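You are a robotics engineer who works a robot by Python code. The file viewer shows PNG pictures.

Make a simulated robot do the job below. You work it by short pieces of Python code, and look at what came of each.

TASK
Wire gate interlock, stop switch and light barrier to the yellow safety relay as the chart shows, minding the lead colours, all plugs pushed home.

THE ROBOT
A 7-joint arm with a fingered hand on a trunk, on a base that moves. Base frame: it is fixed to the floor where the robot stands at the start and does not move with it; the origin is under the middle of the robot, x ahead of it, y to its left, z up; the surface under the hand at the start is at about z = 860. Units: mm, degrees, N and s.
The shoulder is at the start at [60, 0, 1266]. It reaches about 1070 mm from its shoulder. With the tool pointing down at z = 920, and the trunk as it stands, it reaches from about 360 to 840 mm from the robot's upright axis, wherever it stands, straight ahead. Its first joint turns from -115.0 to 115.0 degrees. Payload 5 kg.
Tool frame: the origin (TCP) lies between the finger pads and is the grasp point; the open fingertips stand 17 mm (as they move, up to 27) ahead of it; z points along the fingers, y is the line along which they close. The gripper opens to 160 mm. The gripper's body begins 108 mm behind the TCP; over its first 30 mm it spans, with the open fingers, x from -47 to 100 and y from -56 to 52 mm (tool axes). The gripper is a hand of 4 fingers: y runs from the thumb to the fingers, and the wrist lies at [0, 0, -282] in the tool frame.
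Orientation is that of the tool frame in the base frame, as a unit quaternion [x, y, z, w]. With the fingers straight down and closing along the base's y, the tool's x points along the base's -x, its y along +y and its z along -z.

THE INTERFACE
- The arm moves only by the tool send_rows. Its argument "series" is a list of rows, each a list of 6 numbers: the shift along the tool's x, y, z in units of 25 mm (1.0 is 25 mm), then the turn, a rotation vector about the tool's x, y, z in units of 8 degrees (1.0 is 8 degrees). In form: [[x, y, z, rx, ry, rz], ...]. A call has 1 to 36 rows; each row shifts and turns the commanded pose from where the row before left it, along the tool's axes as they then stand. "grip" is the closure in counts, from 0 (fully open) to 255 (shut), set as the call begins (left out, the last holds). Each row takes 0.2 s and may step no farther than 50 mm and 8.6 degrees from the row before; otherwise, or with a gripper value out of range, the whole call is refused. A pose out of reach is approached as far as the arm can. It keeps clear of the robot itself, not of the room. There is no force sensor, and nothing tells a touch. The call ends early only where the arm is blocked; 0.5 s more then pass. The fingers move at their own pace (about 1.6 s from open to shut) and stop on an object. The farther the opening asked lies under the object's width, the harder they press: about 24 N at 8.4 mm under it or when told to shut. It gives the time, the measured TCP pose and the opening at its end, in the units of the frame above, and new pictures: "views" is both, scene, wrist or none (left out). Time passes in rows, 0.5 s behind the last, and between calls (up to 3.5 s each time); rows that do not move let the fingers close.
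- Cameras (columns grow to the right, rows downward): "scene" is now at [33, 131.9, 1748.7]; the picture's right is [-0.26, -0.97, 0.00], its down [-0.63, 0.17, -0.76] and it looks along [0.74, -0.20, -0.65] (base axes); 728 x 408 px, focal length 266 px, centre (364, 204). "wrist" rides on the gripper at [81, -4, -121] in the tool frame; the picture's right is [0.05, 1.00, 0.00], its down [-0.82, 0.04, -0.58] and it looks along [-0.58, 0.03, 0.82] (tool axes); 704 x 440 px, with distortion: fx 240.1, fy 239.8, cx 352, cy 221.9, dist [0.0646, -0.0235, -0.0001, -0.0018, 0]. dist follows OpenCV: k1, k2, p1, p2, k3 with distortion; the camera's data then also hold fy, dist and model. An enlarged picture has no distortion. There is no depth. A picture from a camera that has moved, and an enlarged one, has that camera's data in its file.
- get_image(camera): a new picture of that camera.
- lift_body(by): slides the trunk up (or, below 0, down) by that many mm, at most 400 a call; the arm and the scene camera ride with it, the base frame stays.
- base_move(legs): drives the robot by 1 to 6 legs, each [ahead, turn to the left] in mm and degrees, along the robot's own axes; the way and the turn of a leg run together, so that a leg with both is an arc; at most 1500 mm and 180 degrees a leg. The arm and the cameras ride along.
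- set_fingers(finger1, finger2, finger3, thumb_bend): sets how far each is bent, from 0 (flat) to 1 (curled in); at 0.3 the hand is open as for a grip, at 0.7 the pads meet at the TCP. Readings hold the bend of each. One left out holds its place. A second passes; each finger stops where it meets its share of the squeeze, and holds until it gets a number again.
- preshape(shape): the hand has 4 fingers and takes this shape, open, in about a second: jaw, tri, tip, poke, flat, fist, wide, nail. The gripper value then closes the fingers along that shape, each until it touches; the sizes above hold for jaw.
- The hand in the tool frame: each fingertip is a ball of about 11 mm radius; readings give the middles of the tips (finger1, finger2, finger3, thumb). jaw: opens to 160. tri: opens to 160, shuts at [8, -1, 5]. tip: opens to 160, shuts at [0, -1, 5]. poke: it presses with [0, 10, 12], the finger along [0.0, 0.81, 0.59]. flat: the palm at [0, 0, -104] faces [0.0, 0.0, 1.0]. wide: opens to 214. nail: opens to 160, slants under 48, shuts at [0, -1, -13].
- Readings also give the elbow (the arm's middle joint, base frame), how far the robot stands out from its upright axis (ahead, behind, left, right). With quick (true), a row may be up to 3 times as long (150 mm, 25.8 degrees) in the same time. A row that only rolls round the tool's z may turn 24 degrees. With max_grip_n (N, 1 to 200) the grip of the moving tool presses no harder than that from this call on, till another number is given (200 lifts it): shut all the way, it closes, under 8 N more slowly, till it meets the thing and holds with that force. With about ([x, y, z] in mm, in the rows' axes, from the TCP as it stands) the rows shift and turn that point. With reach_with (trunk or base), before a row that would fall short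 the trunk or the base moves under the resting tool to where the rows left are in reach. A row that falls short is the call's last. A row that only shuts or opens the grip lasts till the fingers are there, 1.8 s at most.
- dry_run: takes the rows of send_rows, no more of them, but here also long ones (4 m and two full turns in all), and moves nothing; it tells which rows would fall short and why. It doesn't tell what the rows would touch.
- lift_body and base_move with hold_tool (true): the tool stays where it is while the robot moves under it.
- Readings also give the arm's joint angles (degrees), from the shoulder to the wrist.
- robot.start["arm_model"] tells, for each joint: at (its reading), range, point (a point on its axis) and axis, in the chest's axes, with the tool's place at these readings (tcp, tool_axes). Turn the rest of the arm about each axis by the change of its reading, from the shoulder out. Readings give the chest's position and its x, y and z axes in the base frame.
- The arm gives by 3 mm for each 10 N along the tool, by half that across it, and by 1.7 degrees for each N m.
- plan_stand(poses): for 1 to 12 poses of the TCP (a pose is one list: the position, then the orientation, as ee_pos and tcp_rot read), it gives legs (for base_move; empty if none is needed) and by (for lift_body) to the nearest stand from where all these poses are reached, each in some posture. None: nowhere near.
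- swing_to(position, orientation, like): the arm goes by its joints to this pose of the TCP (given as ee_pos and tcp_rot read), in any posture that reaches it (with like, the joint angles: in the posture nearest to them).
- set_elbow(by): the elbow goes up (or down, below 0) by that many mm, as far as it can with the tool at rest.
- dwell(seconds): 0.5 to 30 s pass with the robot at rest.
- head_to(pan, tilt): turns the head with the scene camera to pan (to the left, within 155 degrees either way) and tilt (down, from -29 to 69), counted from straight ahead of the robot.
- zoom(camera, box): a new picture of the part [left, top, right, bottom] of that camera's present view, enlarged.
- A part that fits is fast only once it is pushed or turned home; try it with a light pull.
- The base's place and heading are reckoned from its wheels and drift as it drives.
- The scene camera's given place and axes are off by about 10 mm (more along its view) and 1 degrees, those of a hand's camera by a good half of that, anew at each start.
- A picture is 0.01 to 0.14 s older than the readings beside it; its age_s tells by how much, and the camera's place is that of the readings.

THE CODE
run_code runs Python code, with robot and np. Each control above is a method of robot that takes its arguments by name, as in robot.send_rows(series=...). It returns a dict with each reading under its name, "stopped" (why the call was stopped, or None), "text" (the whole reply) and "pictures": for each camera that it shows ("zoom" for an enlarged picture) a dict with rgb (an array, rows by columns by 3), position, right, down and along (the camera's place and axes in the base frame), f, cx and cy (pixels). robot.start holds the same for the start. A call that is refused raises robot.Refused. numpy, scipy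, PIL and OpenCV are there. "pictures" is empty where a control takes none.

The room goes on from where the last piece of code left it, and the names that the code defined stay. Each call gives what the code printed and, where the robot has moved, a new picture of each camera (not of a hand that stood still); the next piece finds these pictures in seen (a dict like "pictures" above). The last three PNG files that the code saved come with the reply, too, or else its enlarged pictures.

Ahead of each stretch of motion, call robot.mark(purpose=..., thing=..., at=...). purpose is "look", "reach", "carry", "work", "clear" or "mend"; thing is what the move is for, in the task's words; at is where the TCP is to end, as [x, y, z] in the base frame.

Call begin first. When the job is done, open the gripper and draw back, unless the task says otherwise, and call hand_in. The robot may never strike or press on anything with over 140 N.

Request:
begin()

```text
The code runs in /workdir/runs/start0.
time_s: 0.0
ee_pos: [517.4, 26.1, 1206.7]
tcp_rot: [0.0, 1.0, 0.0, 0.0]
gripper_width: 160.0
shape: jaw
bend: [0.3, 0.3, 0.3, 0.3]
fingertips: [[30.1, 89.5, 6.4], [0.6, 89.6, 6.6], [-30.0, 89.4, 7.0], [-0.1, -92.1, 4.5]]
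joint angles: [6.2, 8.4, 10.2, 110.5, -21.7, 72.1, -105.3]
elbow: [156.4, -4.5, 1643.2]
trunk travel left (down, up): [-875.0, 115.0]
robot x, y, heading: [0.6, 2.5, 0.0]
stands out: [574.0, 302.0, 345.0, 345.0]
chest position: [0.1, 0.0, 1265.5]
chest axes: [[1.0, 0.0, 0.0], [0.0, 1.0, -0.0001], [0.0, 0.0001, 1.0]]
head pan, tilt: [-14.9, 40.4]
at 0 s; pictures: scene, wrist
```

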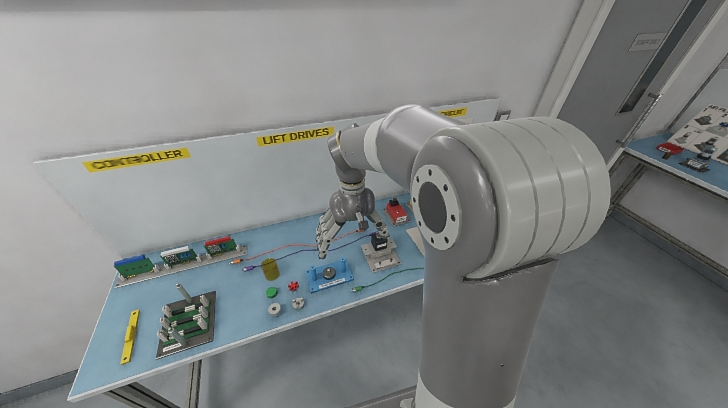

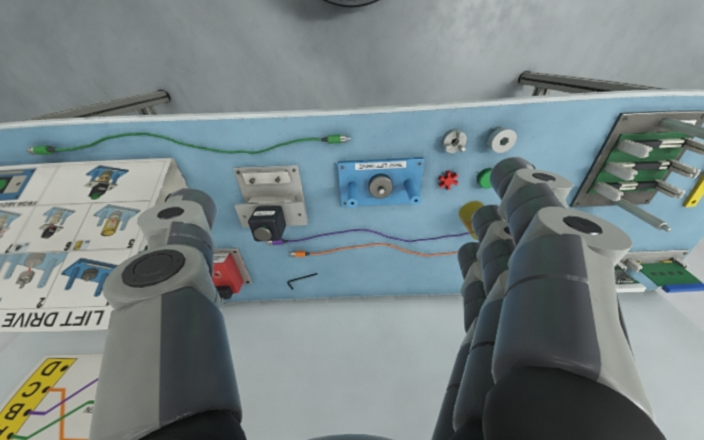

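```python
import json
print({k:v for k,v in robot.start.items() if k not in ('pictures','text')})
from PIL import Image
def sv(p,name):
    Image.fromarray(p['rgb']).save(name)
r=robot.zoom(camera='scene',box=[90,200,290,330]); sv(r['pictures']['zoom'],'a.png')
r=robot.zoom(camera='scene',box=[230,190,450,330]); sv(r['pictures']['zoom'],'b.png')
r=robot.zoom(camera='wrist',box=[0,220,352,440]); sv(r['pictures']['zoom'],'c.png')
print({k:v for k,v in r['pictures']['zoom'].items() if k!='rgb'}, r['pictures']['zoom']['rgb'].shape)
```

```text
{'stopped': None, 'time_s': 0.0, 'ee_pos': [517.4, 26.1, 1206.7], 'tcp_rot': [0.0, 1.0, 0.0, 0.0], 'gripper_width': 160.0, 'shape': 'jaw', 'bend': [0.3, 0.3, 0.3, 0.3], 'fingertips': [[30.1, 89.5, 6.4], [0.6, 89.6, 6.6], [-30.0, 89.4, 7.0], [-0.1, -92.1, 4.5]], 'joint angles': [6.2, 8.4, 10.2, 110.5, -21.7, 72.1, -105.3], 'elbow': [156.4, -4.5, 1643.2], 'trunk travel left (down, up)': [-875.0, 115.0], 'robot x, y, heading': [0.6, 2.5, 0.0], 'stands out': [574.0, 302.0, 345.0, 345.0], 'chest position': [0.1, 0.0, 1265.5], 'chest axes': [[1.0, 0.0, 0.0], [0.0, 1.0, -0.0001], [0.0, 0.0001, 1.0]], 'head pan, tilt': [-14.9, 40.4], 'arm_model': {'at': [6.18, 8.44, 10.17, 110.46, -21.69, 72.05, -105.3], 'range': [[-112.0, 112.0], [-18.0, 155.0], [-147.0, 147.0], [2.0, 147.0], [-164.0, 164.0], [-164.0, 164.0], [-172.0, 172.0]], 'point': [[60.0, -0.1, -99.9], [60.0, -0.1, 0.1], [76.9, -1.9, 114.9], [155.4, -3.4, 377.1], [284.4, 6.0, 351.2], [517.9, 25.2, 222.5], [517.9, 25.2, 152.5]], 'axis': [[0.0, 0.0001, -1.0], [0.1077, 0.9942, 0.0001], [0.1459, -0.0159, 0.9892], [-0.0676, 0.9974, 0.026], [0.8737, 0.0717, -0.4812], [0.2285, 0.8353, -0.5001], [0.0001, 0.0, -1.0]], 'slides': [False, False, False, False, False, False, False], 'tcp': [518.0, 25.2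, -59.2], 'tool_axes': [[-1.0, -0.0001, -0.0001], [-0.0001, 1.0, 0.0], [0.0001, 0.0, -1.0]]}}
{'position': array([ 436.1,   21.4, 1325.9]), 'right': array([-5.080e-02,  9.987e-01, -5.000e-04]), 'down': array([0.8149, 0.0417, 0.5782]), 'along': array([ 0.5775,  0.029 , -0.8159]), 'f': 472.6, 'cx': 703.0, 'cy': 3.7, 'age_s': 0.036} (442, 704, 3)
at 0 s; pictures: a.png, b.png, c.png
```

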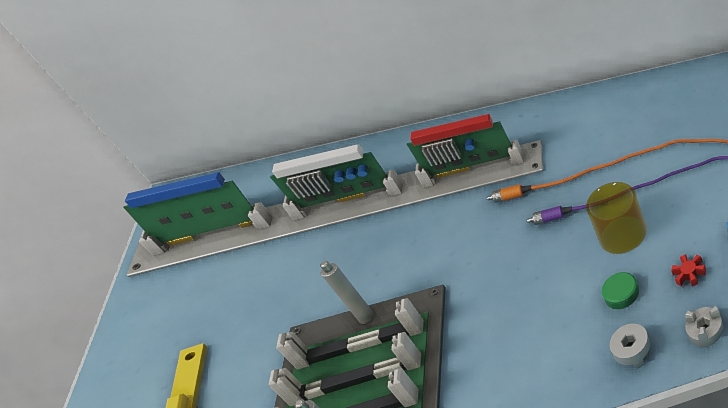

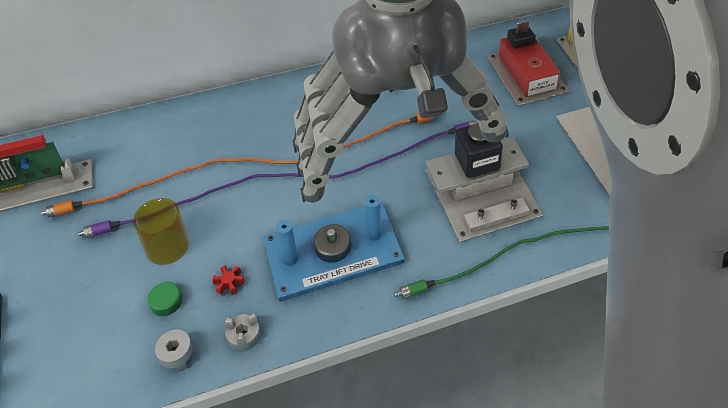

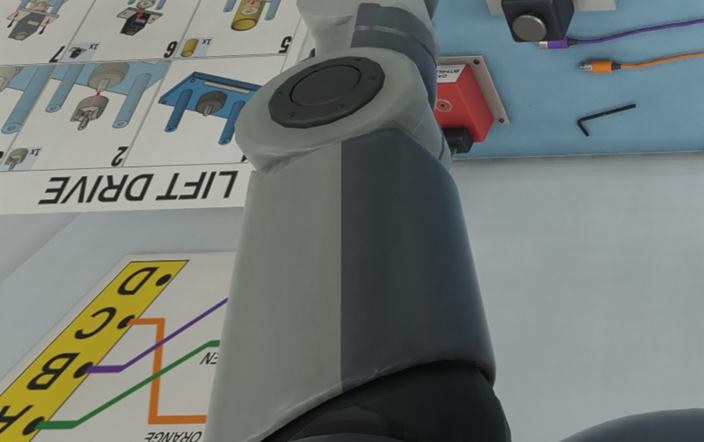

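```python
r=robot.zoom(camera='wrist',box=[0,90,352,310]); sv(r['pictures']['zoom'],'a.png')
r=robot.zoom(camera='scene',box=[360,80,540,180]); sv(r['pictures']['zoom'],'b.png')
r=robot.zoom(camera='wrist',box=[0,340,160,440]); sv(r['pictures']['zoom'],'c.png')
S0=robot.start['pictures']['scene'];W0=robot.start['pictures']['wrist']
print({k:v for k,v in S0.items() if k!='rgb'});print({k:v for k,v in W0.items() if k!='rgb'})
import cv2
def ray(p,u,v):
    if 'dist' in p and p['dist'] is not None:
        K=np.array([[p['f'],0,p['cx']],[0,p.get('fy',p['f']),p['cy']],[0,0,1.]])
        x,y=cv2.undistortPoints(np.array([[[u,v]]],float),K,np.array(p['dist'],float))[0,0]
    else:
        x=(u-p['cx'])/p['f'];y=(v-p['cy'])/p['f']
    d=np.array(p['along'])+x*np.array(p['right'])+y*np.array(p['down'])
    return np.array(p['position'],float),d/np.linalg.norm(d)
def onz(p,u,v,z):
    o,d=ray(p,u,v);return o+d*(z-o[2])/d[2]
for n,uv in dict(green1=(335,139),green2=(42,150),pur=(277,242),ora=(298,254),gate=(228,270),edge=(350,112),back=(350,298),edgeL=(5,124)).items():
    print(n,onz(W0,*uv,865).round())
for n,uv in dict(green1=(357,289),o1=(236,261),p1=(249,268),gate=(397,212),cornerL=(68,400),back=(300,218),).items():
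    print(n,onz(S0,*uv,865).round())
```

```text
{'position': array([  33. ,  131.9, 1748.7]), 'right': array([-2.568e-01, -9.665e-01,  1.000e-04]), 'down': array([-0.6268,  0.1665, -0.7612]), 'along': array([ 0.7357, -0.1955, -0.6485]), 'f': 265.7, 'cx': 364.0, 'cy': 204.0, 'age_s': 0.037}
{'position': array([ 436.1,   21.4, 1325.9]), 'right': array([-5.080e-02,  9.987e-01, -5.000e-04]), 'down': array([0.8149, 0.0417, 0.5782]), 'along': array([ 0.5775,  0.029 , -0.8159]), 'f': 240.1, 'cx': 352.0, 'cy': 221.9, 'fy': 239.8, 'dist': array([ 0.0646, -0.0235, -0.0001, -0.0018,  0.    ]), 'model': 'radial', 'age_s': 0.036}
green1 [573.  -4. 865.]
green2 [ 627. -548.  865.]
pur [ 833. -145.  865.]
ora [871. -96. 865.]
gate [ 938. -286.  865.]
edge [525.  22. 865.]
back [1044.   46.  865.]
edgeL [ 581. -586.  865.]
green1 [570.  16. 865.]
o1 [822. 465. 865.]
p1 [772. 411. 865.]
gate [ 935. -277.  865.]
cornerL [442. 865. 865.]
back [1014.  191.  865.]
at 0 s; pictures: a.png, b.png, c.png
```

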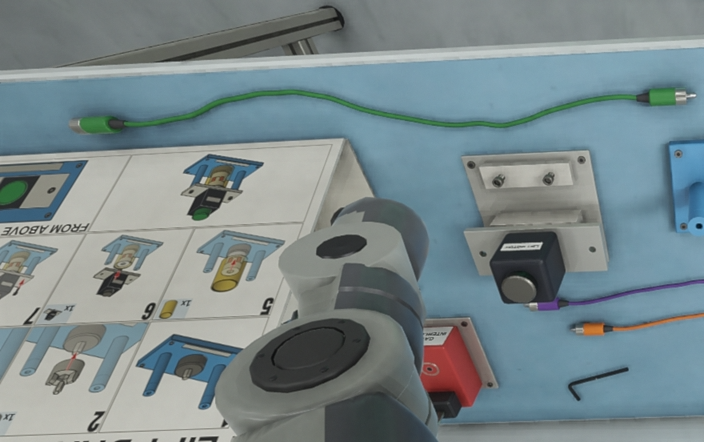

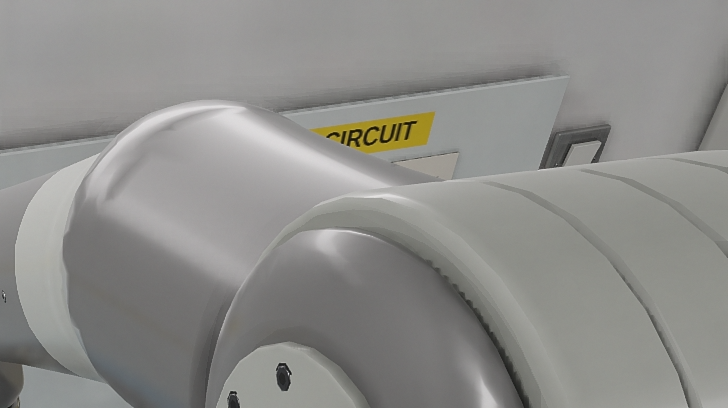

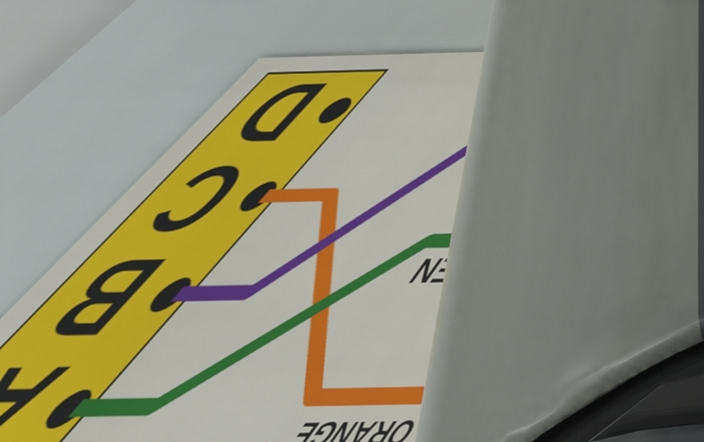

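```python
r=robot.zoom(camera='wrist',box=[0,130,220,345]); Z=r['pictures']['zoom']; sv(Z,'a.png')
print({k:v for k,v in Z.items() if k!='rgb'},Z['rgb'].shape)
r=robot.zoom(camera='scene',box=[370,185,450,275]); Z2=r['pictures']['zoom']; sv(Z2,'b.png')
print({k:v for k,v in Z2.items() if k!='rgb'},Z2['rgb'].shape)
r=robot.zoom(camera='wrist',box=[270,120,387,193]); Z3=r['pictures']['zoom']; sv(Z3,'c.png')
print({k:v for k,v in Z3.items() if k!='rgb'},Z3['rgb'].shape)
```

```text
{'position': array([ 436.1,   21.4, 1325.9]), 'right': array([-5.080e-02,  9.987e-01, -5.000e-04]), 'down': array([0.8149, 0.0417, 0.5782]), 'along': array([ 0.5775,  0.029 , -0.8159]), 'f': 506.0, 'cx': 845.6, 'cy': 189.1, 'age_s': 0.036} (442, 704, 3)
{'position': array([  33. ,  131.9, 1748.7]), 'right': array([-2.568e-01, -9.665e-01,  1.000e-04]), 'down': array([-0.6268,  0.1665, -0.7612]), 'along': array([ 0.7357, -0.1955, -0.6485]), 'f': 1204.5, 'cx': 155.5, 'cy': 86.1, 'age_s': 0.037} (408, 728, 3)
{'position': array([ 436.1,   21.4, 1325.9]), 'right': array([-5.080e-02,  9.987e-01, -5.000e-04]), 'down': array([0.8149, 0.0417, 0.5782]), 'along': array([ 0.5775,  0.029 , -0.8159]), 'f': 1455.2, 'cx': 492.1, 'cy': 613.4, 'age_s': 0.036} (442, 704, 3)
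at 0 s; pictures: a.png, b.png, c.png
```

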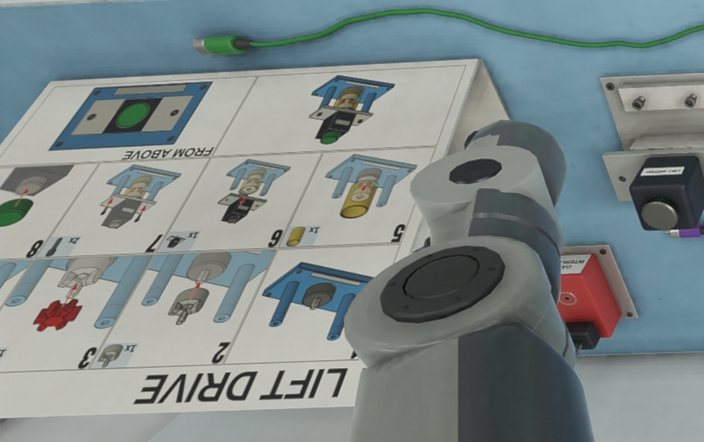

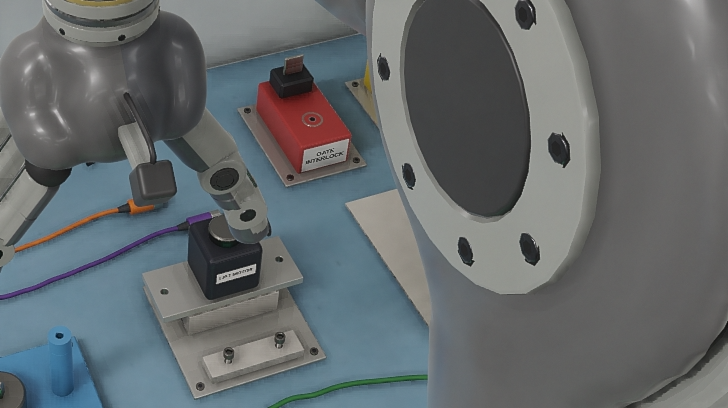

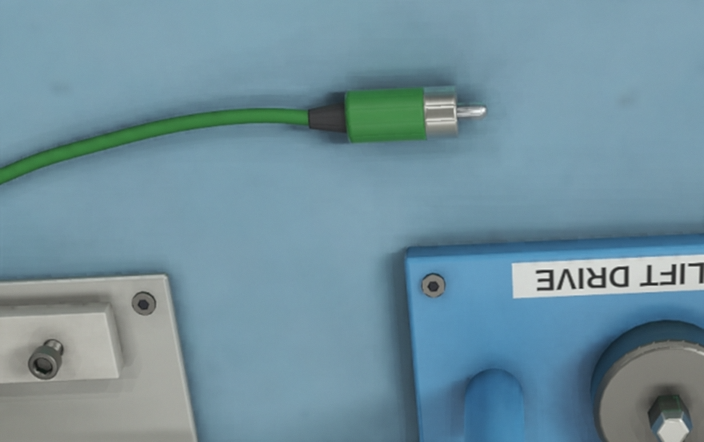

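```python
def plane_n(p,a,b):
    return np.cross(ray(p,*a)[1],ray(p,*b)[1])
n1=plane_n(Z,(257,77),(222,152)); n2=plane_n(Z,(52,82),(0,152)); n3=plane_n(Z,(478,59),(432,160)); n4=plane_n(Z,(322,153),(227,366)); n5=plane_n(Z,(214,157),(97,368))
N=np.array([n/np.linalg.norm(n) for n in (n1,n2,n3,n4,n5)])
d=np.linalg.svd(N)[2][-1]; d*=np.sign(d[2]); print(d,np.degrees(np.arcsin(d[2])))
A=onz(Z,478,59,862);B=onz(Z,52,82,862);print(A,B)
n=np.cross(d,B-A);n/=np.linalg.norm(n)
for uv in [(350,407),(0,418)]:
    o,dd=ray(Z,*uv);print(o+dd*((A-o)@n)/(dd@n))
print('rear corner',onz(Z2,346,204,862),onz(Z2,428,322,862))
print('gate plate',[onz(Z2,*uv,864).round() for uv in [(238,107),(287,186),(368,166)]])
def tri(*rs):
    M=np.zeros((3,3));b=np.zeros(3)
    for o,d in rs:
        P=np.eye(3)-np.outer(d,d);M+=P;b+=P@o
    x=np.linalg.solve(M,b)
    return x,[round(float(np.linalg.norm(np.cross(x-o,d))),1) for o,d in rs]
print('socket',tri(ray(Z2,312,119),ray(Z,568,299)))
print('motor top',tri(ray(Z2,224,231),ray(Z,659,216)))
print('plate corner',tri(ray(Z2,326,358),ray(Z,600,76)))
print('base',onz(W0,350,8,300),onz(W0,350,8,200))
print('legs',onz(W0,165,95,0),onz(W0,527,78,0))
```

```text
[ 0.61212535 -0.11498702  0.78235577] 51.476776091158925
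[ 630.89874332 -318.87952553  862.        ] [ 675.93906268 -743.68645633  862.        ]
[ 819.13356594 -343.24415748 1104.10264916]
[ 849.3276415  -628.32526141 1104.06123334]
rear corner [ 810.22835828 -275.34979253  862.        ] [ 649.8593793  -292.29250297  862.        ]
gate plate [array([ 979., -214.,  864.]), array([ 848., -225.,  864.]), array([ 854., -317.,  864.])]
socket (array([ 815.21119659, -227.7318108 ,  988.19343132]), [2.7, 2.7])
motor top (array([ 635.01982773,  -83.63867872, 1070.00816793]), [7.9, 7.9])
plate corner (array([ 624.92415699, -185.29037502,  888.29808978]), [8.7, 8.7])
base [339.08525968  10.72367531 300.        ] [329.62871027   9.68299643 200.        ]
legs [ 676.07601169 -861.30779135    0.        ] [515.89874393 838.43000625   0.        ]
at 0 s; pictures: none, as the robot has not moved
```

```python
r=robot.zoom(camera='wrist',box=[176,0,528,130]); sv(r['pictures']['zoom'],'a.png')
r=robot.zoom(camera='scene',box=[150,280,450,408]); sv(r['pictures']['zoom'],'b.png')
r=robot.zoom(camera='scene',box=[500,150,728,408]); sv(r['pictures']['zoom'],'c.png')
from scipy.spatial.transform import Rotation as Ro
AM=robot.start['arm_model']
def fk_chest(q):
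    R=np.eye(3);t=np.zeros(3);pts=[]
    for i in range(7):
        a=np.array(AM['axis'][i]);a=a/np.linalg.norm(a);p=np.array(AM['point'][i])
        pts.append(R@p+t)
        Ri=Ro.from_rotvec(a*np.radians(q[i]-AM['at'][i])).as_matrix()
        t=R@(p-Ri@p)+t;R=R@Ri
    return R@np.array(AM['tcp'])+t,R@np.array(AM['tool_axes']).T,np.array(pts)
print(fk_chest(AM['at']))
print(fk_chest([0,0,0,0,0,0,0]))
```

```text
(array([518. ,  25.2, -59.2]), array([[-1.e+00, -1.e-04,  1.e-04],
       [-1.e-04,  1.e+00,  0.e+00],
       [-1.e-04,  0.e+00, -1.e+00]]), array([[ 6.000e+01, -1.000e-01, -9.990e+01],
       [ 6.000e+01, -1.000e-01,  1.000e-01],
       [ 7.690e+01, -1.900e+00,  1.149e+02],
       [ 1.554e+02, -3.400e+00,  3.771e+02],
       [ 2.844e+02,  6.000e+00,  3.512e+02],
       [ 5.179e+02,  2.520e+01,  2.225e+02],
       [ 5.179e+02,  2.520e+01,  1.525e+02]]))
(array([ 6.00177887e+01, -2.26115016e-01,  1.06184435e+03]), array([[-7.93805118e-06, -1.00000000e+00,  2.96597096e-05],
       [ 9.99999989e-01, -7.94414938e-06, -2.05681601e-04],
       [ 2.05681838e-04,  2.96480763e-05,  9.99999983e-01]]), array([[ 6.00000000e+01, -1.00000000e-01, -9.99000000e+01],
       [ 5.99989235e+01, -1.00058114e-01,  9.99999942e-02],
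       [ 5.99595628e+01, -6.96794204e-02,  1.16151228e+02],
       [ 9.94537409e+01, -8.39289097e-02,  3.86989833e+02],
       [ 5.99152523e+01, -1.10589244e-01,  5.12834488e+02],
       [ 6.00026730e+01, -8.74981279e-02,  7.80144367e+02],
       [ 6.00115012e+01, -1.03742222e-01,  8.50144365e+02]]))
at 0 s; pictures: a.png, b.png, c.png
```

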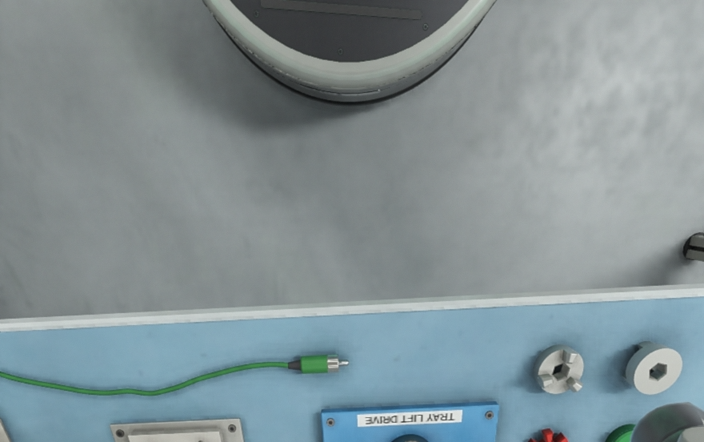

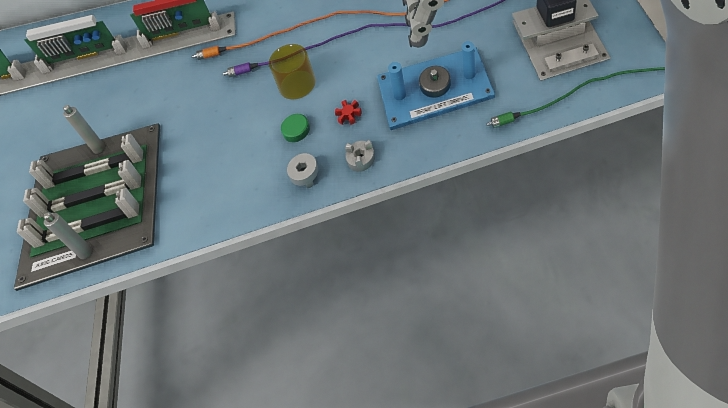

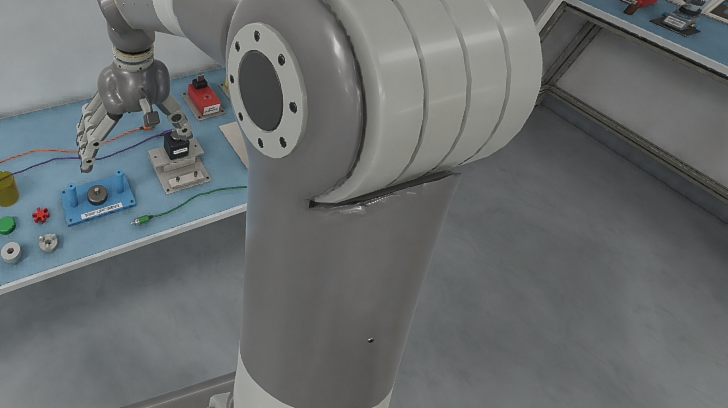

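```python
robot.mark(purpose='reach',thing='leads and safety relay',at=[700,-360,1207])
r=robot.base_move(legs=[[0,-57],[345,0]])
print(r['text'])
```

```text
time_s: 4.8
ee_pos: [490.4, -709.1, 1207.0]
tcp_rot: [0.478, 0.879, 0.0, 0.0]
gripper_width: 160.0
shape: jaw
bend: [0.3, 0.3, 0.3, 0.3]
fingertips: [[30.3, 90.2, 5.4], [-0.2, 90.8, 7.0], [-30.8, 90.3, 6.1], [-0.1, -92.1, 4.5]]
joint angles: [6.2, 8.4, 10.2, 110.5, -21.7, 72.1, -105.3]
elbow: [270.8, -417.5, 1644.4]
trunk travel left (down, up): [-875.0, 115.0]
robot x, y, heading: [185.9, -286.3, -57.0]
stands out: [572.0, 302.0, 345.0, 345.0]
chest position: [188.5, -286.2, 1266.7]
chest axes: [[0.5427, -0.8399, 0.001], [0.8399, 0.5427, -0.0001], [-0.0005, 0.0009, 1.0]]
head pan, tilt: [-14.9, 40.4]
at 5 s; pictures: scene, wrist
```

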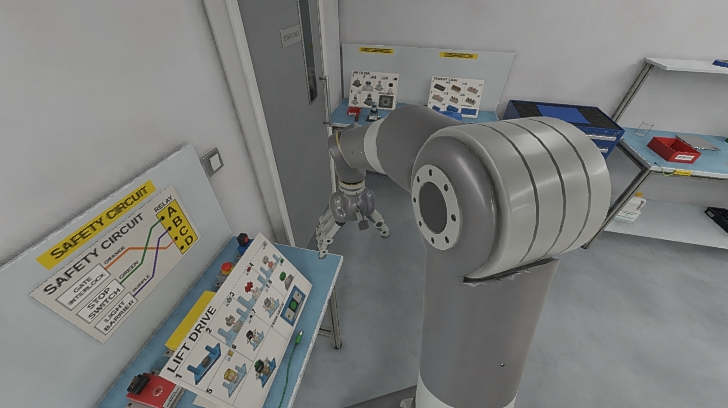

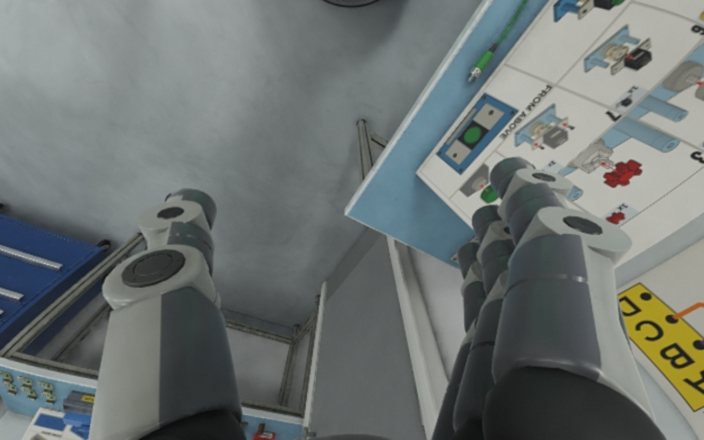

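```python
S1=seen['scene'];W1=seen['wrist']
r=robot.zoom(camera='scene',box=[20,170,220,350]); ZC=r['pictures']['zoom']; sv(ZC,'a.png')
r=robot.zoom(camera='scene',box=[160,220,300,340]); ZD=r['pictures']['zoom']; sv(ZD,'b.png')
r=robot.zoom(camera='scene',box=[100,290,320,408]); ZE=r['pictures']['zoom']; sv(ZE,'c.png')
```

```text
at 5 s; pictures: a.png, b.png, c.png
```

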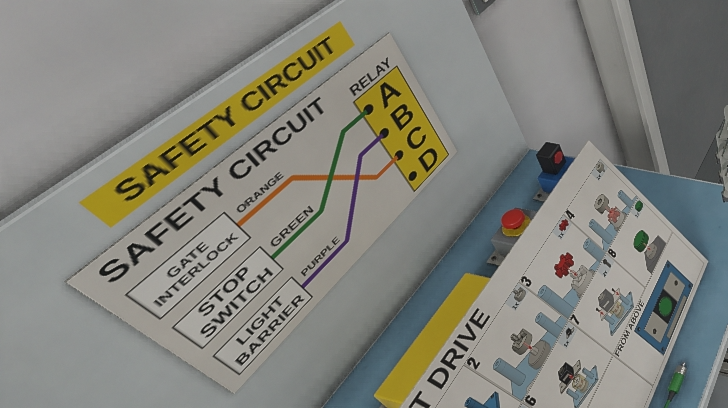

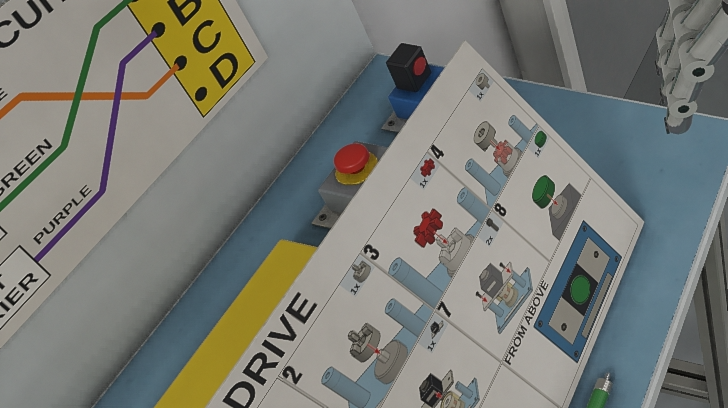

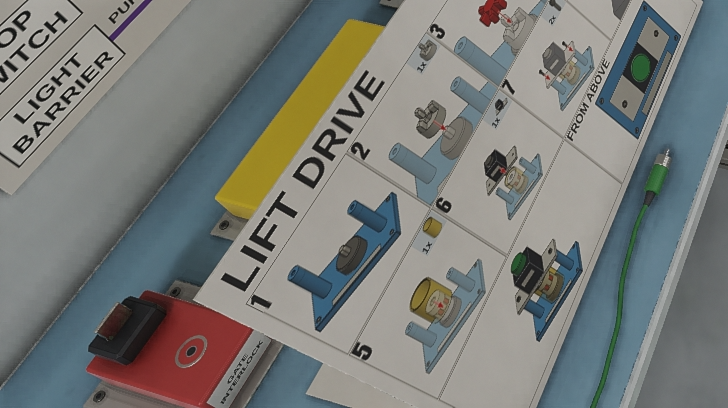

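```python
print('gate socket',tri(ray(Z2,312,119),ray(Z,568,299),ray(ZE,191,351)))
print('card BR',tri(ray(Z,52,82),ray(ZD,644,220),ray(W1,416,173)))
print('green2 tip',tri(ray(Z,196,45),ray(ZE,668,150)),onz(ZE,668,150,868),onz(ZE,657,180,868))
print('card top corners',onz(ZE,193,302,1104),onz(ZD,466,40,1104))
print('card rear foot',onz(ZE,307,393,862))
print('relay top',[onz(ZE,*uv,930).round() for uv in [(215,197),(345,20),(383,25)]], 'plate',onz(ZE,210,235,864))
print('estop',onz(ZD,351,158,950),'lb',onz(ZD,410,55,960),onz(ZD,384,129,864),onz(ZD,312,223,864))
print('back edge',onz(ZD,376,55,860),onz(ZD,95,405,860),onz(ZE,0,385,860))
print('bench corner',onz(S1,343,256,860),onz(W1,345,213,860))
print('green',[onz(ZE,*uv,863).round() for uv in [(650,200),(626,260),(618,320),(597,400)]])
```

```text
gate socket (array([ 904.84208665, -277.64702841,  907.42021028]), [11.4, 8.2, 4.2])
card BR (array([ 671.95623552, -726.22204027,  869.45280744]), [2.9, 7.5, 5.7])
green2 tip (array([ 625.0957156 , -551.52836122,  882.93599673]), [3.1, 3.1]) [ 633.77509864 -557.02454192  868.        ] [ 630.14202982 -527.9588516   868.        ]
card top corners [ 793.0085258  -291.79425498 1104.        ] [ 837.15069314 -720.84899767 1104.        ]
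card rear foot [ 824.64661159 -288.56869911  862.        ]
relay top [array([ 974., -374.,  930.]), array([ 995., -551.,  930.]), array([ 953., -559.,  930.])] plate [1002.65310854 -356.88714121  864.        ]
estop [ 975.60185775 -648.04392145  950.        ] lb [1001.77164857 -786.32673312  960.        ] [1037.51143199 -739.60810561  864.        ] [1027.93639011 -605.8989397   864.        ]
back edge [1131.59727    -841.28776338  860.        ] [1086.87454245 -383.1813222   860.        ] [1073.45375786 -214.02244339  860.        ]
bench corner [ 619.72853293 -889.18463878  860.        ] [ 609.16611487 -899.48888702  860.        ]
green [array([ 629., -511.,  863.]), array([ 624., -458.,  863.]), array([ 607., -414.,  863.]), array([ 594., -358.,  863.])]
at 5 s; pictures: none, as the robot has not moved
```

```python
HB=np.radians(5.8); nB=np.array([np.cos(HB),np.sin(HB),0]); tB=np.array([-np.sin(HB),np.cos(HB),0]); UP=np.array([0,0,1.])
def unit(v): v=np.array(v,float); return v/np.linalg.norm(v)
def R_pick(p,a):
    p=unit([p[0],p[1],0]);a=np.radians(a)
    z=np.sin(a)*p-np.cos(a)*UP;x=np.cos(a)*p+np.sin(a)*UP
    return np.c_[x,np.cross(z,x),z]
def R_ins(h,b):
    # h: horizontal way in which the fingers point
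    h=unit([h[0],h[1],0]);b=np.radians(b)
    z=np.sin(b)*h-np.cos(b)*UP;x=-np.sin(b)*UP-np.cos(b)*h
    return np.c_[x,np.cross(z,x),z]
def q_of(R): return list(Ro.from_matrix(R).as_quat())
P=[([871,-96,871],R_pick(-tB,55)),([965,-790,935],R_ins(-tB,35)),([573,-4,871],R_pick(tB,55)),([915,-280,930],R_ins(-tB,35)),([850,80,871],R_pick(tB,55))]
for p,R in P: print(p,R.round(2).T.tolist())
print(robot.plan_stand(poses=[list(p)+q_of(R) for p,R in P])['text'])
r=robot.zoom(camera='scene',box=[320,340,480,408]); sv(r['pictures']['zoom'],'a.png')
r=robot.zoom(camera='wrist',box=[290,0,420,60]); sv(r['pictures']['zoom'],'b.png')
```

```text
[871, -96, 871] [[0.06, -0.57, 0.82], [-0.99, -0.1, -0.0], [0.08, -0.81, -0.57]]
[965, -790, 935] [[-0.08, 0.81, -0.57], [0.99, 0.1, -0.0], [0.06, -0.57, -0.82]]
[573, -4, 871] [[-0.06, 0.57, 0.82], [0.99, 0.1, -0.0], [-0.08, 0.81, -0.57]]
[915, -280, 930] [[-0.08, 0.81, -0.57], [0.99, 0.1, -0.0], [0.06, -0.57, -0.82]]
[850, 80, 871] [[-0.06, 0.57, 0.82], [0.99, 0.1, -0.0], [-0.08, 0.81, -0.57]]
legs: [[0.0, -90.0], [-225.0, 0.0], [0.0, 90.0]]
by: 0.0
at 5 s; pictures: scene, wrist, a.png, b.png
```

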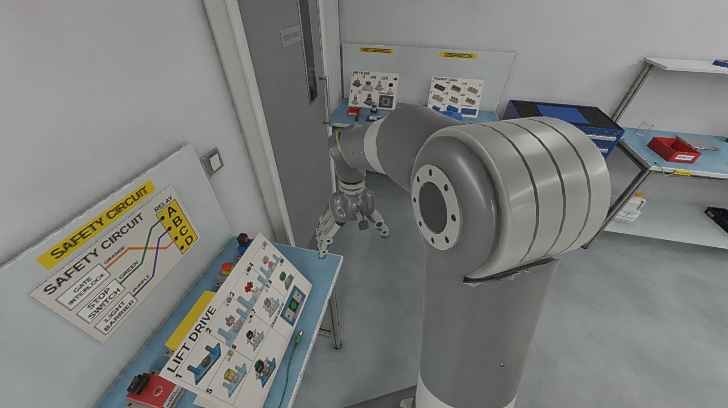

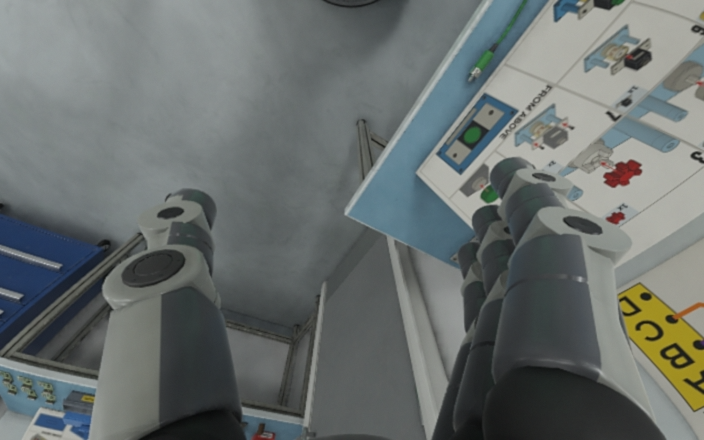

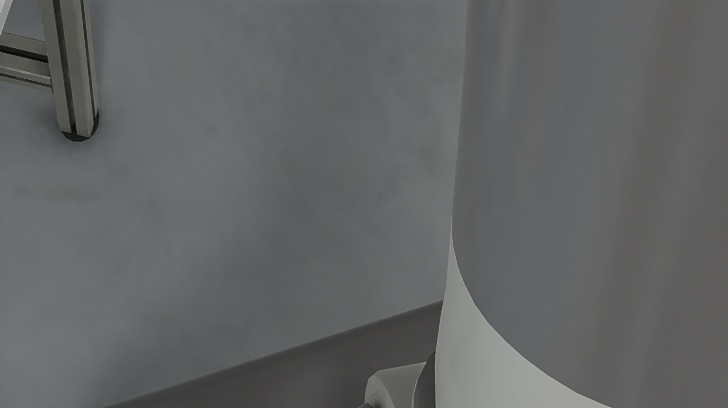

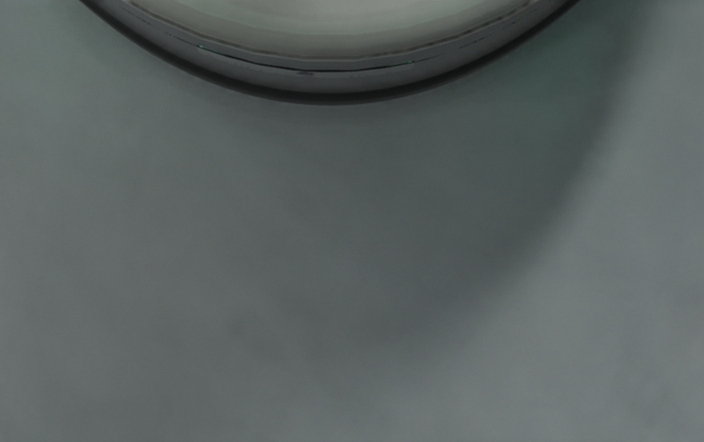

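```python
from scipy.optimize import least_squares
RNG=np.array(AM['range'])
def chest(x,y,h,z=1266): return np.array([x,y,z],float),Ro.from_euler('z',h,degrees=True).as_matrix()
def ik(p,R,ch,q0,w=0.02):
    c,Rc=ch;pl=Rc.T@(np.array(p)-c);Rl=Rc.T@R
    q0=np.clip(np.array(q0,float),RNG[:,0]+3.01,RNG[:,1]-3.01)
    def f(q):
        t,Rt,pts=fk_chest(q)
        return np.r_[t-pl,300*Ro.from_matrix(Rl.T@Rt).as_rotvec(),w*(q-q0)]
    s=least_squares(f,q0,bounds=(RNG[:,0]+3,RNG[:,1]-3),max_nfev=60)
    t,Rt,pts=fk_chest(s.x)
    return s.x,float(np.linalg.norm(s.fun[:6])),(Rc@pts.T).T+c
def path(p0,R0,p1,R1,n):
    rv=Ro.from_matrix(R0.T@R1).as_rotvec()
    return [(np.array(p0)+(np.array(p1)-np.array(p0))*s,R0@Ro.from_rotvec(rv*s).as_matrix()) for s in np.linspace(0,1,n+1)[1:]]
PP={'orR':([871,-96,871],R_pick(-tB,55)),'gateR':([915,-280,930],R_ins(tB,35)),'B_R':([935,-450,950],R_ins(tB,35)),'C_R':([940,-500,950],R_ins(tB,35)),
'LB_L':([965,-790,935],R_ins(-tB,35)),'grL':([573,-4,871],R_pick(tB,55)),'grR':([630,-530,871],R_pick(-tB,55)),'gateL':([915,-280,930],R_ins(-tB,35)),'L80':([850,80,871],R_pick(tB,55)),'L300':([850,300,871],R_pick(tB,55)),'stop_R':([950,-650,935],R_ins(tB,35))}
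q_now=[6.2,8.4,10.2,110.5,-21.7,72.1,-105.3]
for st in [(186,-286,0),(250,-340,-5),(300,-330,0)]:
    ch=chest(*st);print(st)
    t0,R0,_=fk_chest(q_now);p0=ch[1]@t0+ch[0];R0=ch[1]@R0
    for k,(p,R) in PP.items():
        q=q_now
        for pp,RR in path(p0,R0,p,R,6): q,e,pts=ik(pp,RR,ch,q)
        print('  ',k,q.round(),round(e,1),'elbow',pts[3].round())
```

```text
(186, -286, 0)
   orR [ -32.   89.    8.   37.  -90.  111. -169.] 3.6 elbow [ 570.  -75. 1231.]
   gateR [  53.   93.   82.   86.  -90.   72. -169.] 82.1 elbow [ 511. -569. 1239.]
   B_R [  62.   88.   79.   86.  -90.   69. -169.] 149.0 elbow [ 459. -611. 1273.]
   C_R [  64.   87.   78.   85.  -90.   67. -169.] 169.4 elbow [ 448. -618. 1280.]
   LB_L [ 23.  92. -26.  12. -26.  70. -42.] 3.3 elbow [ 593. -455. 1217.]
   grL [  18.   65.   24.  126.   75.   37. -107.] 0.0 elbow [ 599. -381. 1399.]
   grR [ -10.   61.  -12.  125. -111.   52.  -96.] 0.0 elbow [ 598. -230. 1421.]
   gateL [-26.  65. -20.  71. -38.  64.   7.] 0.0 elbow [ 582. -139. 1396.]
   L80 [ -1.  76.  19.  70.  38.  57. -57.] 0.0 elbow [ 631. -268. 1321.]
   L300 [-22.  89.  21.  41.  34.  53. -33.] 0.0 elbow [ 600. -127. 1238.]
   stop_R [  68.   84.   72.   81.  -90.   60. -169.] 230.4 elbow [ 424. -631. 1296.]
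(250, -340, -5)
   orR [ -47.   87.   -1.   42.  -77.  111. -165.] 0.0 elbow [ 599.  -86. 1247.]
   gateR [  49.   95.   82.   93.  -90.   73. -169.] 42.3 elbow [ 569. -632. 1227.]
   B_R [  60.   89.   81.   95.  -90.   72. -169.] 110.5 elbow [ 507. -680. 1266.]
   C_R [  63.   88.   79.   94.  -90.   70. -169.] 131.7 elbow [ 492. -689. 1276.]
   LB_L [  5.  69. -27.  63. -23.  41. -24.] 0.0 elbow [ 675. -429. 1369.]
   grL [   1.   65.   24.  133.   99.   42. -127.] 0.0 elbow [ 676. -370. 1395.]
   grR [ -21.   61.   -6.  134. -110.   57.  -88.] 0.0 elbow [ 653. -251. 1422.]
   gateL [-36.  59. -16.  82. -42.  62.  17.] 0.0 elbow [ 616. -171. 1431.]
   L80 [ -7.  74.  25.  82.  46.  44. -59.] 0.0 elbow [ 691. -318. 1340.]
   L300 [-30.  85.  25.  51.  40.  41. -33.] 0.0 elbow [ 654. -164. 1263.]
   stop_R [  68.   83.   73.   91.  -90.   63. -169.] 194.4 elbow [ 461. -702. 1299.]
(300, -330, 0)
   orR [ -42.   78.    2.   61.  -75.  102. -152.] 0.0 elbow [ 645.  -69. 1305.]
   gateR [  60.   95.   81.  101.  -90.   73. -169.] 33.2 elbow [ 586. -645. 1228.]
   B_R [  71.   88.   80.  101.  -90.   72. -169.] 106.1 elbow [ 521. -684. 1272.]
   C_R [  74.   86.   79.  101.  -90.   70. -169.] 128.2 elbow [ 507. -690. 1283.]
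   LB_L [  9.  65. -29.  75. -19.  32. -24.] 0.0 elbow [ 717. -408. 1398.]
   grL [   3.   66.   19.  139.  104.   51. -139.] 0.0 elbow [ 728. -334. 1391.]
   grR [ -16.   63.   -7.  140. -118.   58.  -77.] 0.0 elbow [ 709. -234. 1408.]
   gateL [-34.  54. -17.  94. -42.  55.  24.] 0.0 elbow [ 645. -153. 1462.]
   L80 [  1.  71.  26.  93.  55.  39. -68.] 0.0 elbow [ 737. -322. 1361.]
   L300 [-21.  80.  29.  68.  50.  32. -44.] 0.0 elbow [ 715. -174. 1300.]
   stop_R [  78.   82.   72.   96.  -90.   62. -169.] 192.9 elbow [ 479. -698. 1311.]
at 5 s; pictures: none, as the robot has not moved
```

```python
robot.mark(purpose='reach',thing='leads and safety relay',at=[790,-336,1207])
r=robot.base_move(legs=[[101,54]])
print(r['text'])
S2=r['pictures']['scene']
W2=robot.get_image(camera='wrist')['pictures']['wrist']
```

```text
time_s: 7.8
ee_pos: [791.5, -326.5, 1208.0]
tcp_rot: [0.015, 1.0, 0.001, 0.0]
gripper_width: 160.0
shape: jaw
bend: [0.3, 0.3, 0.3, 0.3]
fingertips: [[30.3, 90.2, 5.4], [-0.2, 90.8, 7.0], [-30.8, 90.3, 6.1], [-0.1, -92.1, 4.5]]
joint angles: [6.2, 8.4, 10.1, 110.4, -21.7, 72.1, -105.3]
elbow: [428.3, -344.2, 1642.4]
trunk travel left (down, up): [-875.0, 115.0]
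robot x, y, heading: [271.3, -329.7, -1.7]
stands out: [573.0, 302.0, 345.0, 345.0]
chest position: [270.4, -334.9, 1265.1]
chest axes: [[0.9995, -0.031, 0.0003], [0.031, 0.9995, 0.0001], [-0.0003, -0.0001, 1.0]]
head pan, tilt: [-14.9, 40.4]
at 8 s; pictures: scene, wrist
```

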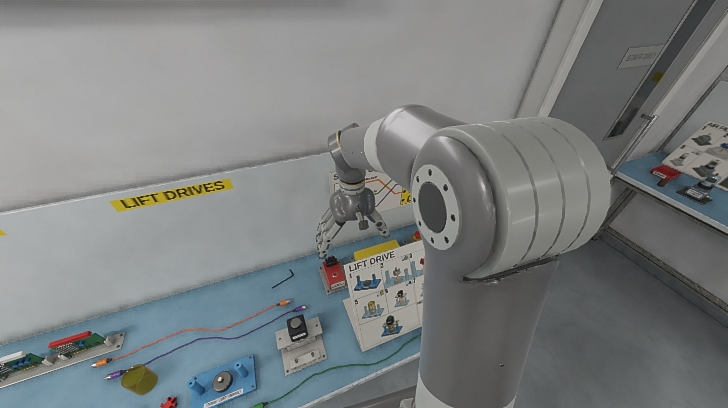

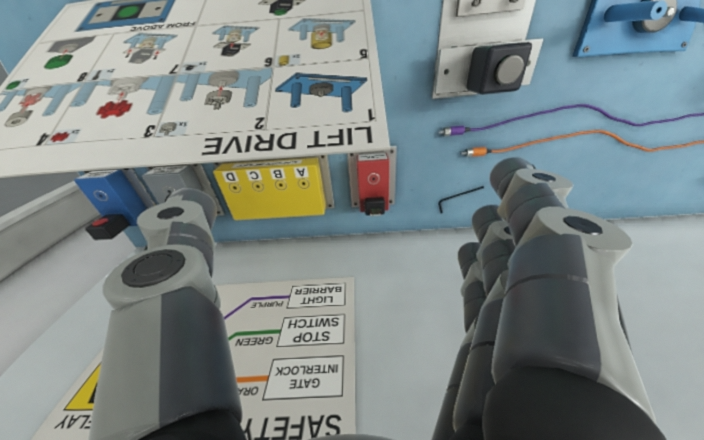

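```python
def zm(cam,box,name=None):
    p=robot.zoom(camera=cam,box=[int(round(b)) for b in box])['pictures']['zoom']
    if name: sv(p,name)
    return p
A1=zm('wrist',[200,120,410,250],'a.png')
A2=zm('wrist',[60,140,230,250],'b.png')
A3=zm('wrist',[420,60,600,180],'c.png')
for A in (A1,A2,A3): print({k:v for k,v in A.items() if k!='rgb'})
```

```text
{'position': array([ 707.4, -326.1, 1327.5]), 'right': array([-0.0211,  0.9998, -0.0015]), 'down': array([0.8164, 0.018 , 0.5772]), 'along': array([ 0.5771,  0.011 , -0.8166]), 'f': 819.9, 'cx': 506.5, 'cy': 344.7, 'age_s': 0.033}
{'position': array([ 707.4, -326.1, 1327.5]), 'right': array([-0.0211,  0.9998, -0.0015]), 'down': array([0.8164, 0.018 , 0.5772]), 'along': array([ 0.5771,  0.011 , -0.8166]), 'f': 982.7, 'cx': 1164.7, 'cy': 328.4, 'age_s': 0.033}
{'position': array([ 707.4, -326.1, 1327.5]), 'right': array([-0.0211,  0.9998, -0.0015]), 'down': array([0.8164, 0.018 , 0.5772]), 'along': array([ 0.5771,  0.011 , -0.8166]), 'f': 902.2, 'cx': -222.7, 'cy': 593.5, 'age_s': 0.033}
at 8 s; pictures: a.png, b.png, c.png
```

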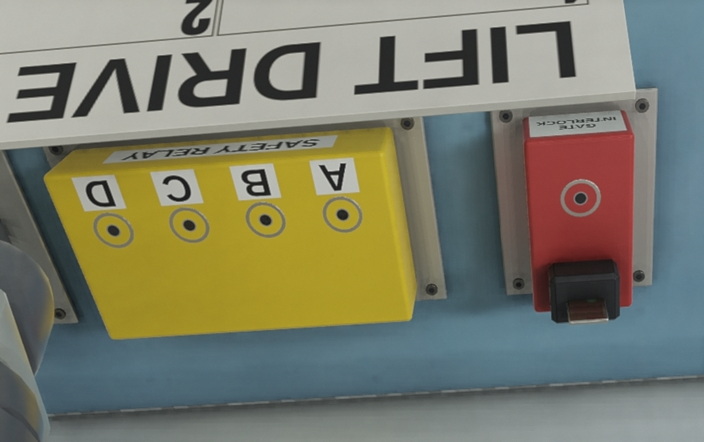

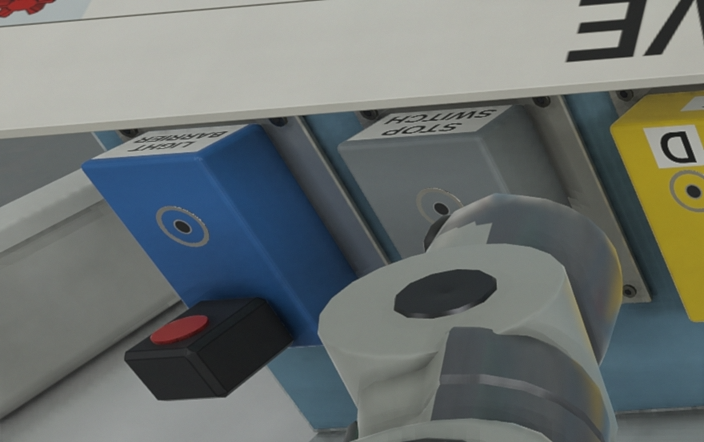

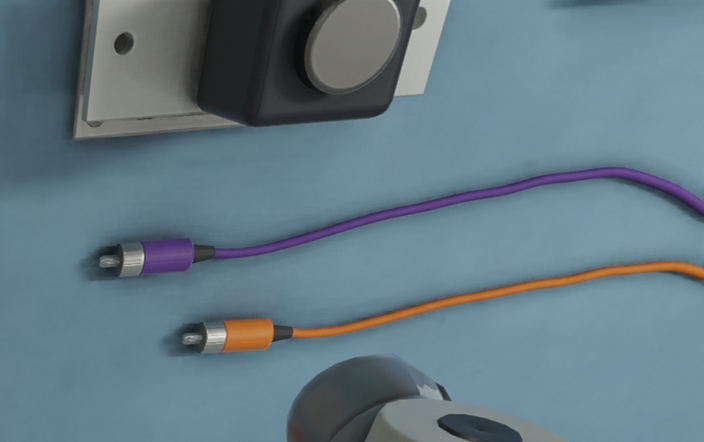

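```python
robot.mark(purpose='reach',thing='orange lead plug',at=[871,-96,871])
r=robot.preshape(shape='tip')
print(r['text'])
```

```text
time_s: 8.7
ee_pos: [791.8, -326.5, 1207.8]
tcp_rot: [0.015, 1.0, 0.001, 0.0]
gripper_width: 160.0
shape: tip
bend: [0.02, 0.3, 0.02, 0.27]
fingertips: [[29.4, 122.9, -13.0], [-0.2, 90.8, 7.0], [-30.3, 123.6, -13.0], [-0.5, -93.2, 3.7]]
joint angles: [6.2, 8.4, 10.2, 110.4, -21.7, 72.1, -105.4]
elbow: [428.3, -344.2, 1642.4]
trunk travel left (down, up): [-875.0, 115.0]
robot x, y, heading: [271.2, -329.7, -1.7]
stands out: [574.0, 302.0, 345.0, 345.0]
chest position: [270.7, -334.7, 1265.1]
chest axes: [[0.9995, -0.0317, -0.0001], [0.0317, 0.9995, -0.0001], [0.0001, 0.0001, 1.0]]
head pan, tilt: [-14.9, 40.4]
at 9 s; pictures: scene, wrist
```

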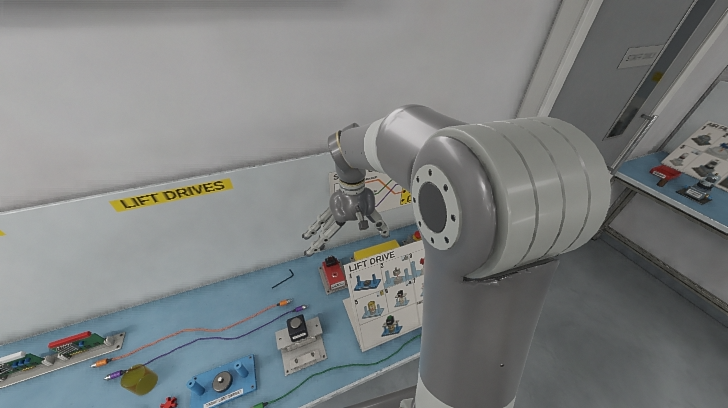

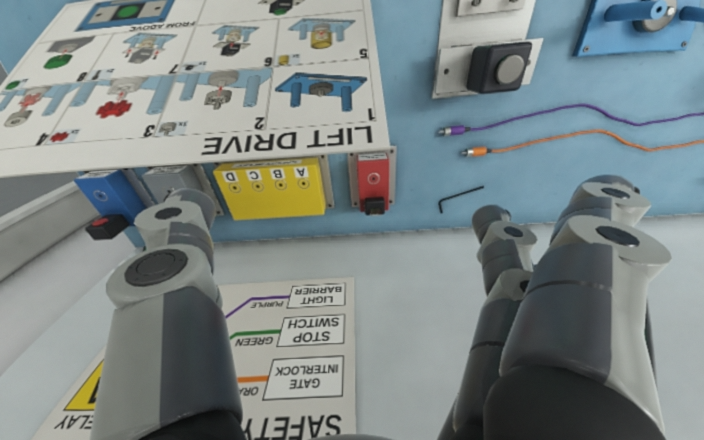

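```python
r=robot.set_fingers(finger1=1.0,finger2=0.62,finger3=1.0,thumb_bend=0.62)
print(r['text'])
B1=zm('wrist',[250,130,460,300],'a.png')
B2=zm('scene',[300,170,410,270],'b.png')
```

```text
time_s: 10.0
ee_pos: [791.8, -326.5, 1207.8]
tcp_rot: [0.015, 1.0, 0.001, 0.0]
gripper_width: 129.3
shape: fingers
bend: [0.33, 0.51, 0.33, 0.34]
fingertips: [[30.3, 81.5, 11.2], [0.2, 45.8, 13.9], [-30.4, 82.8, 11.0], [0.4, -59.1, 13.2]]
joint angles: [6.2, 8.4, 10.2, 110.4, -21.7, 72.1, -105.3]
elbow: [428.3, -344.2, 1642.4]
trunk travel left (down, up): [-875.0, 115.0]
robot x, y, heading: [271.2, -329.7, -1.7]
stands out: [574.0, 302.0, 345.0, 345.0]
chest position: [270.8, -334.7, 1265.1]
chest axes: [[0.9995, -0.0316, -0.0001], [0.0316, 0.9995, -0.0001], [0.0001, 0.0001, 1.0]]
head pan, tilt: [-14.9, 40.4]
at 10 s; pictures: scene, wrist, a.png, b.png
```

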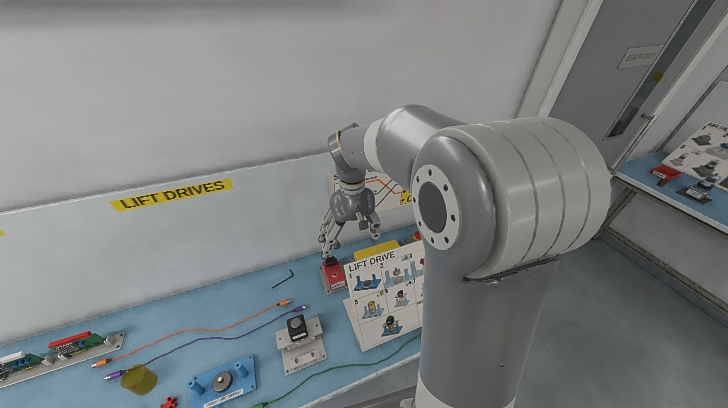

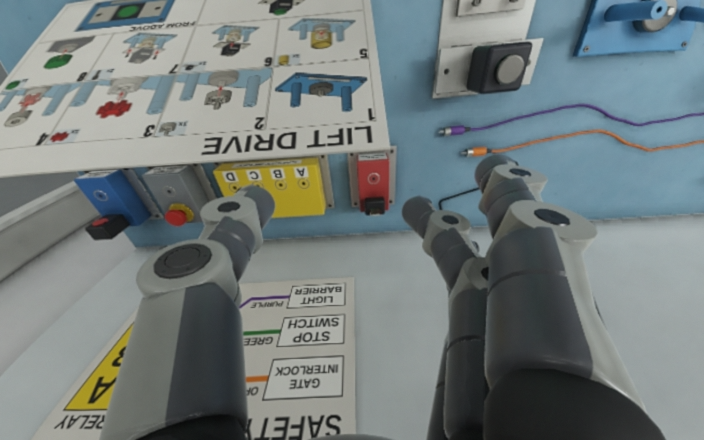

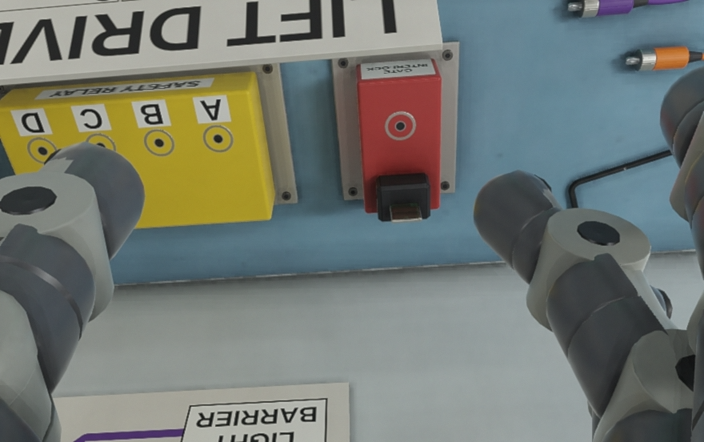

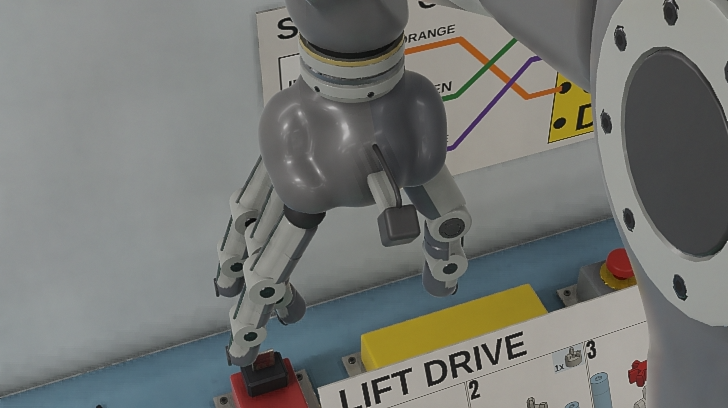

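```python
r=robot.get_image(camera='wrist'); print(r['text']); W3=r['pictures']['wrist']; sv(W3,'b.png')
A4=zm('wrist',[60,140,230,250],'a.png')
```

```text
taken
at 10 s; pictures: b.png, a.png
```

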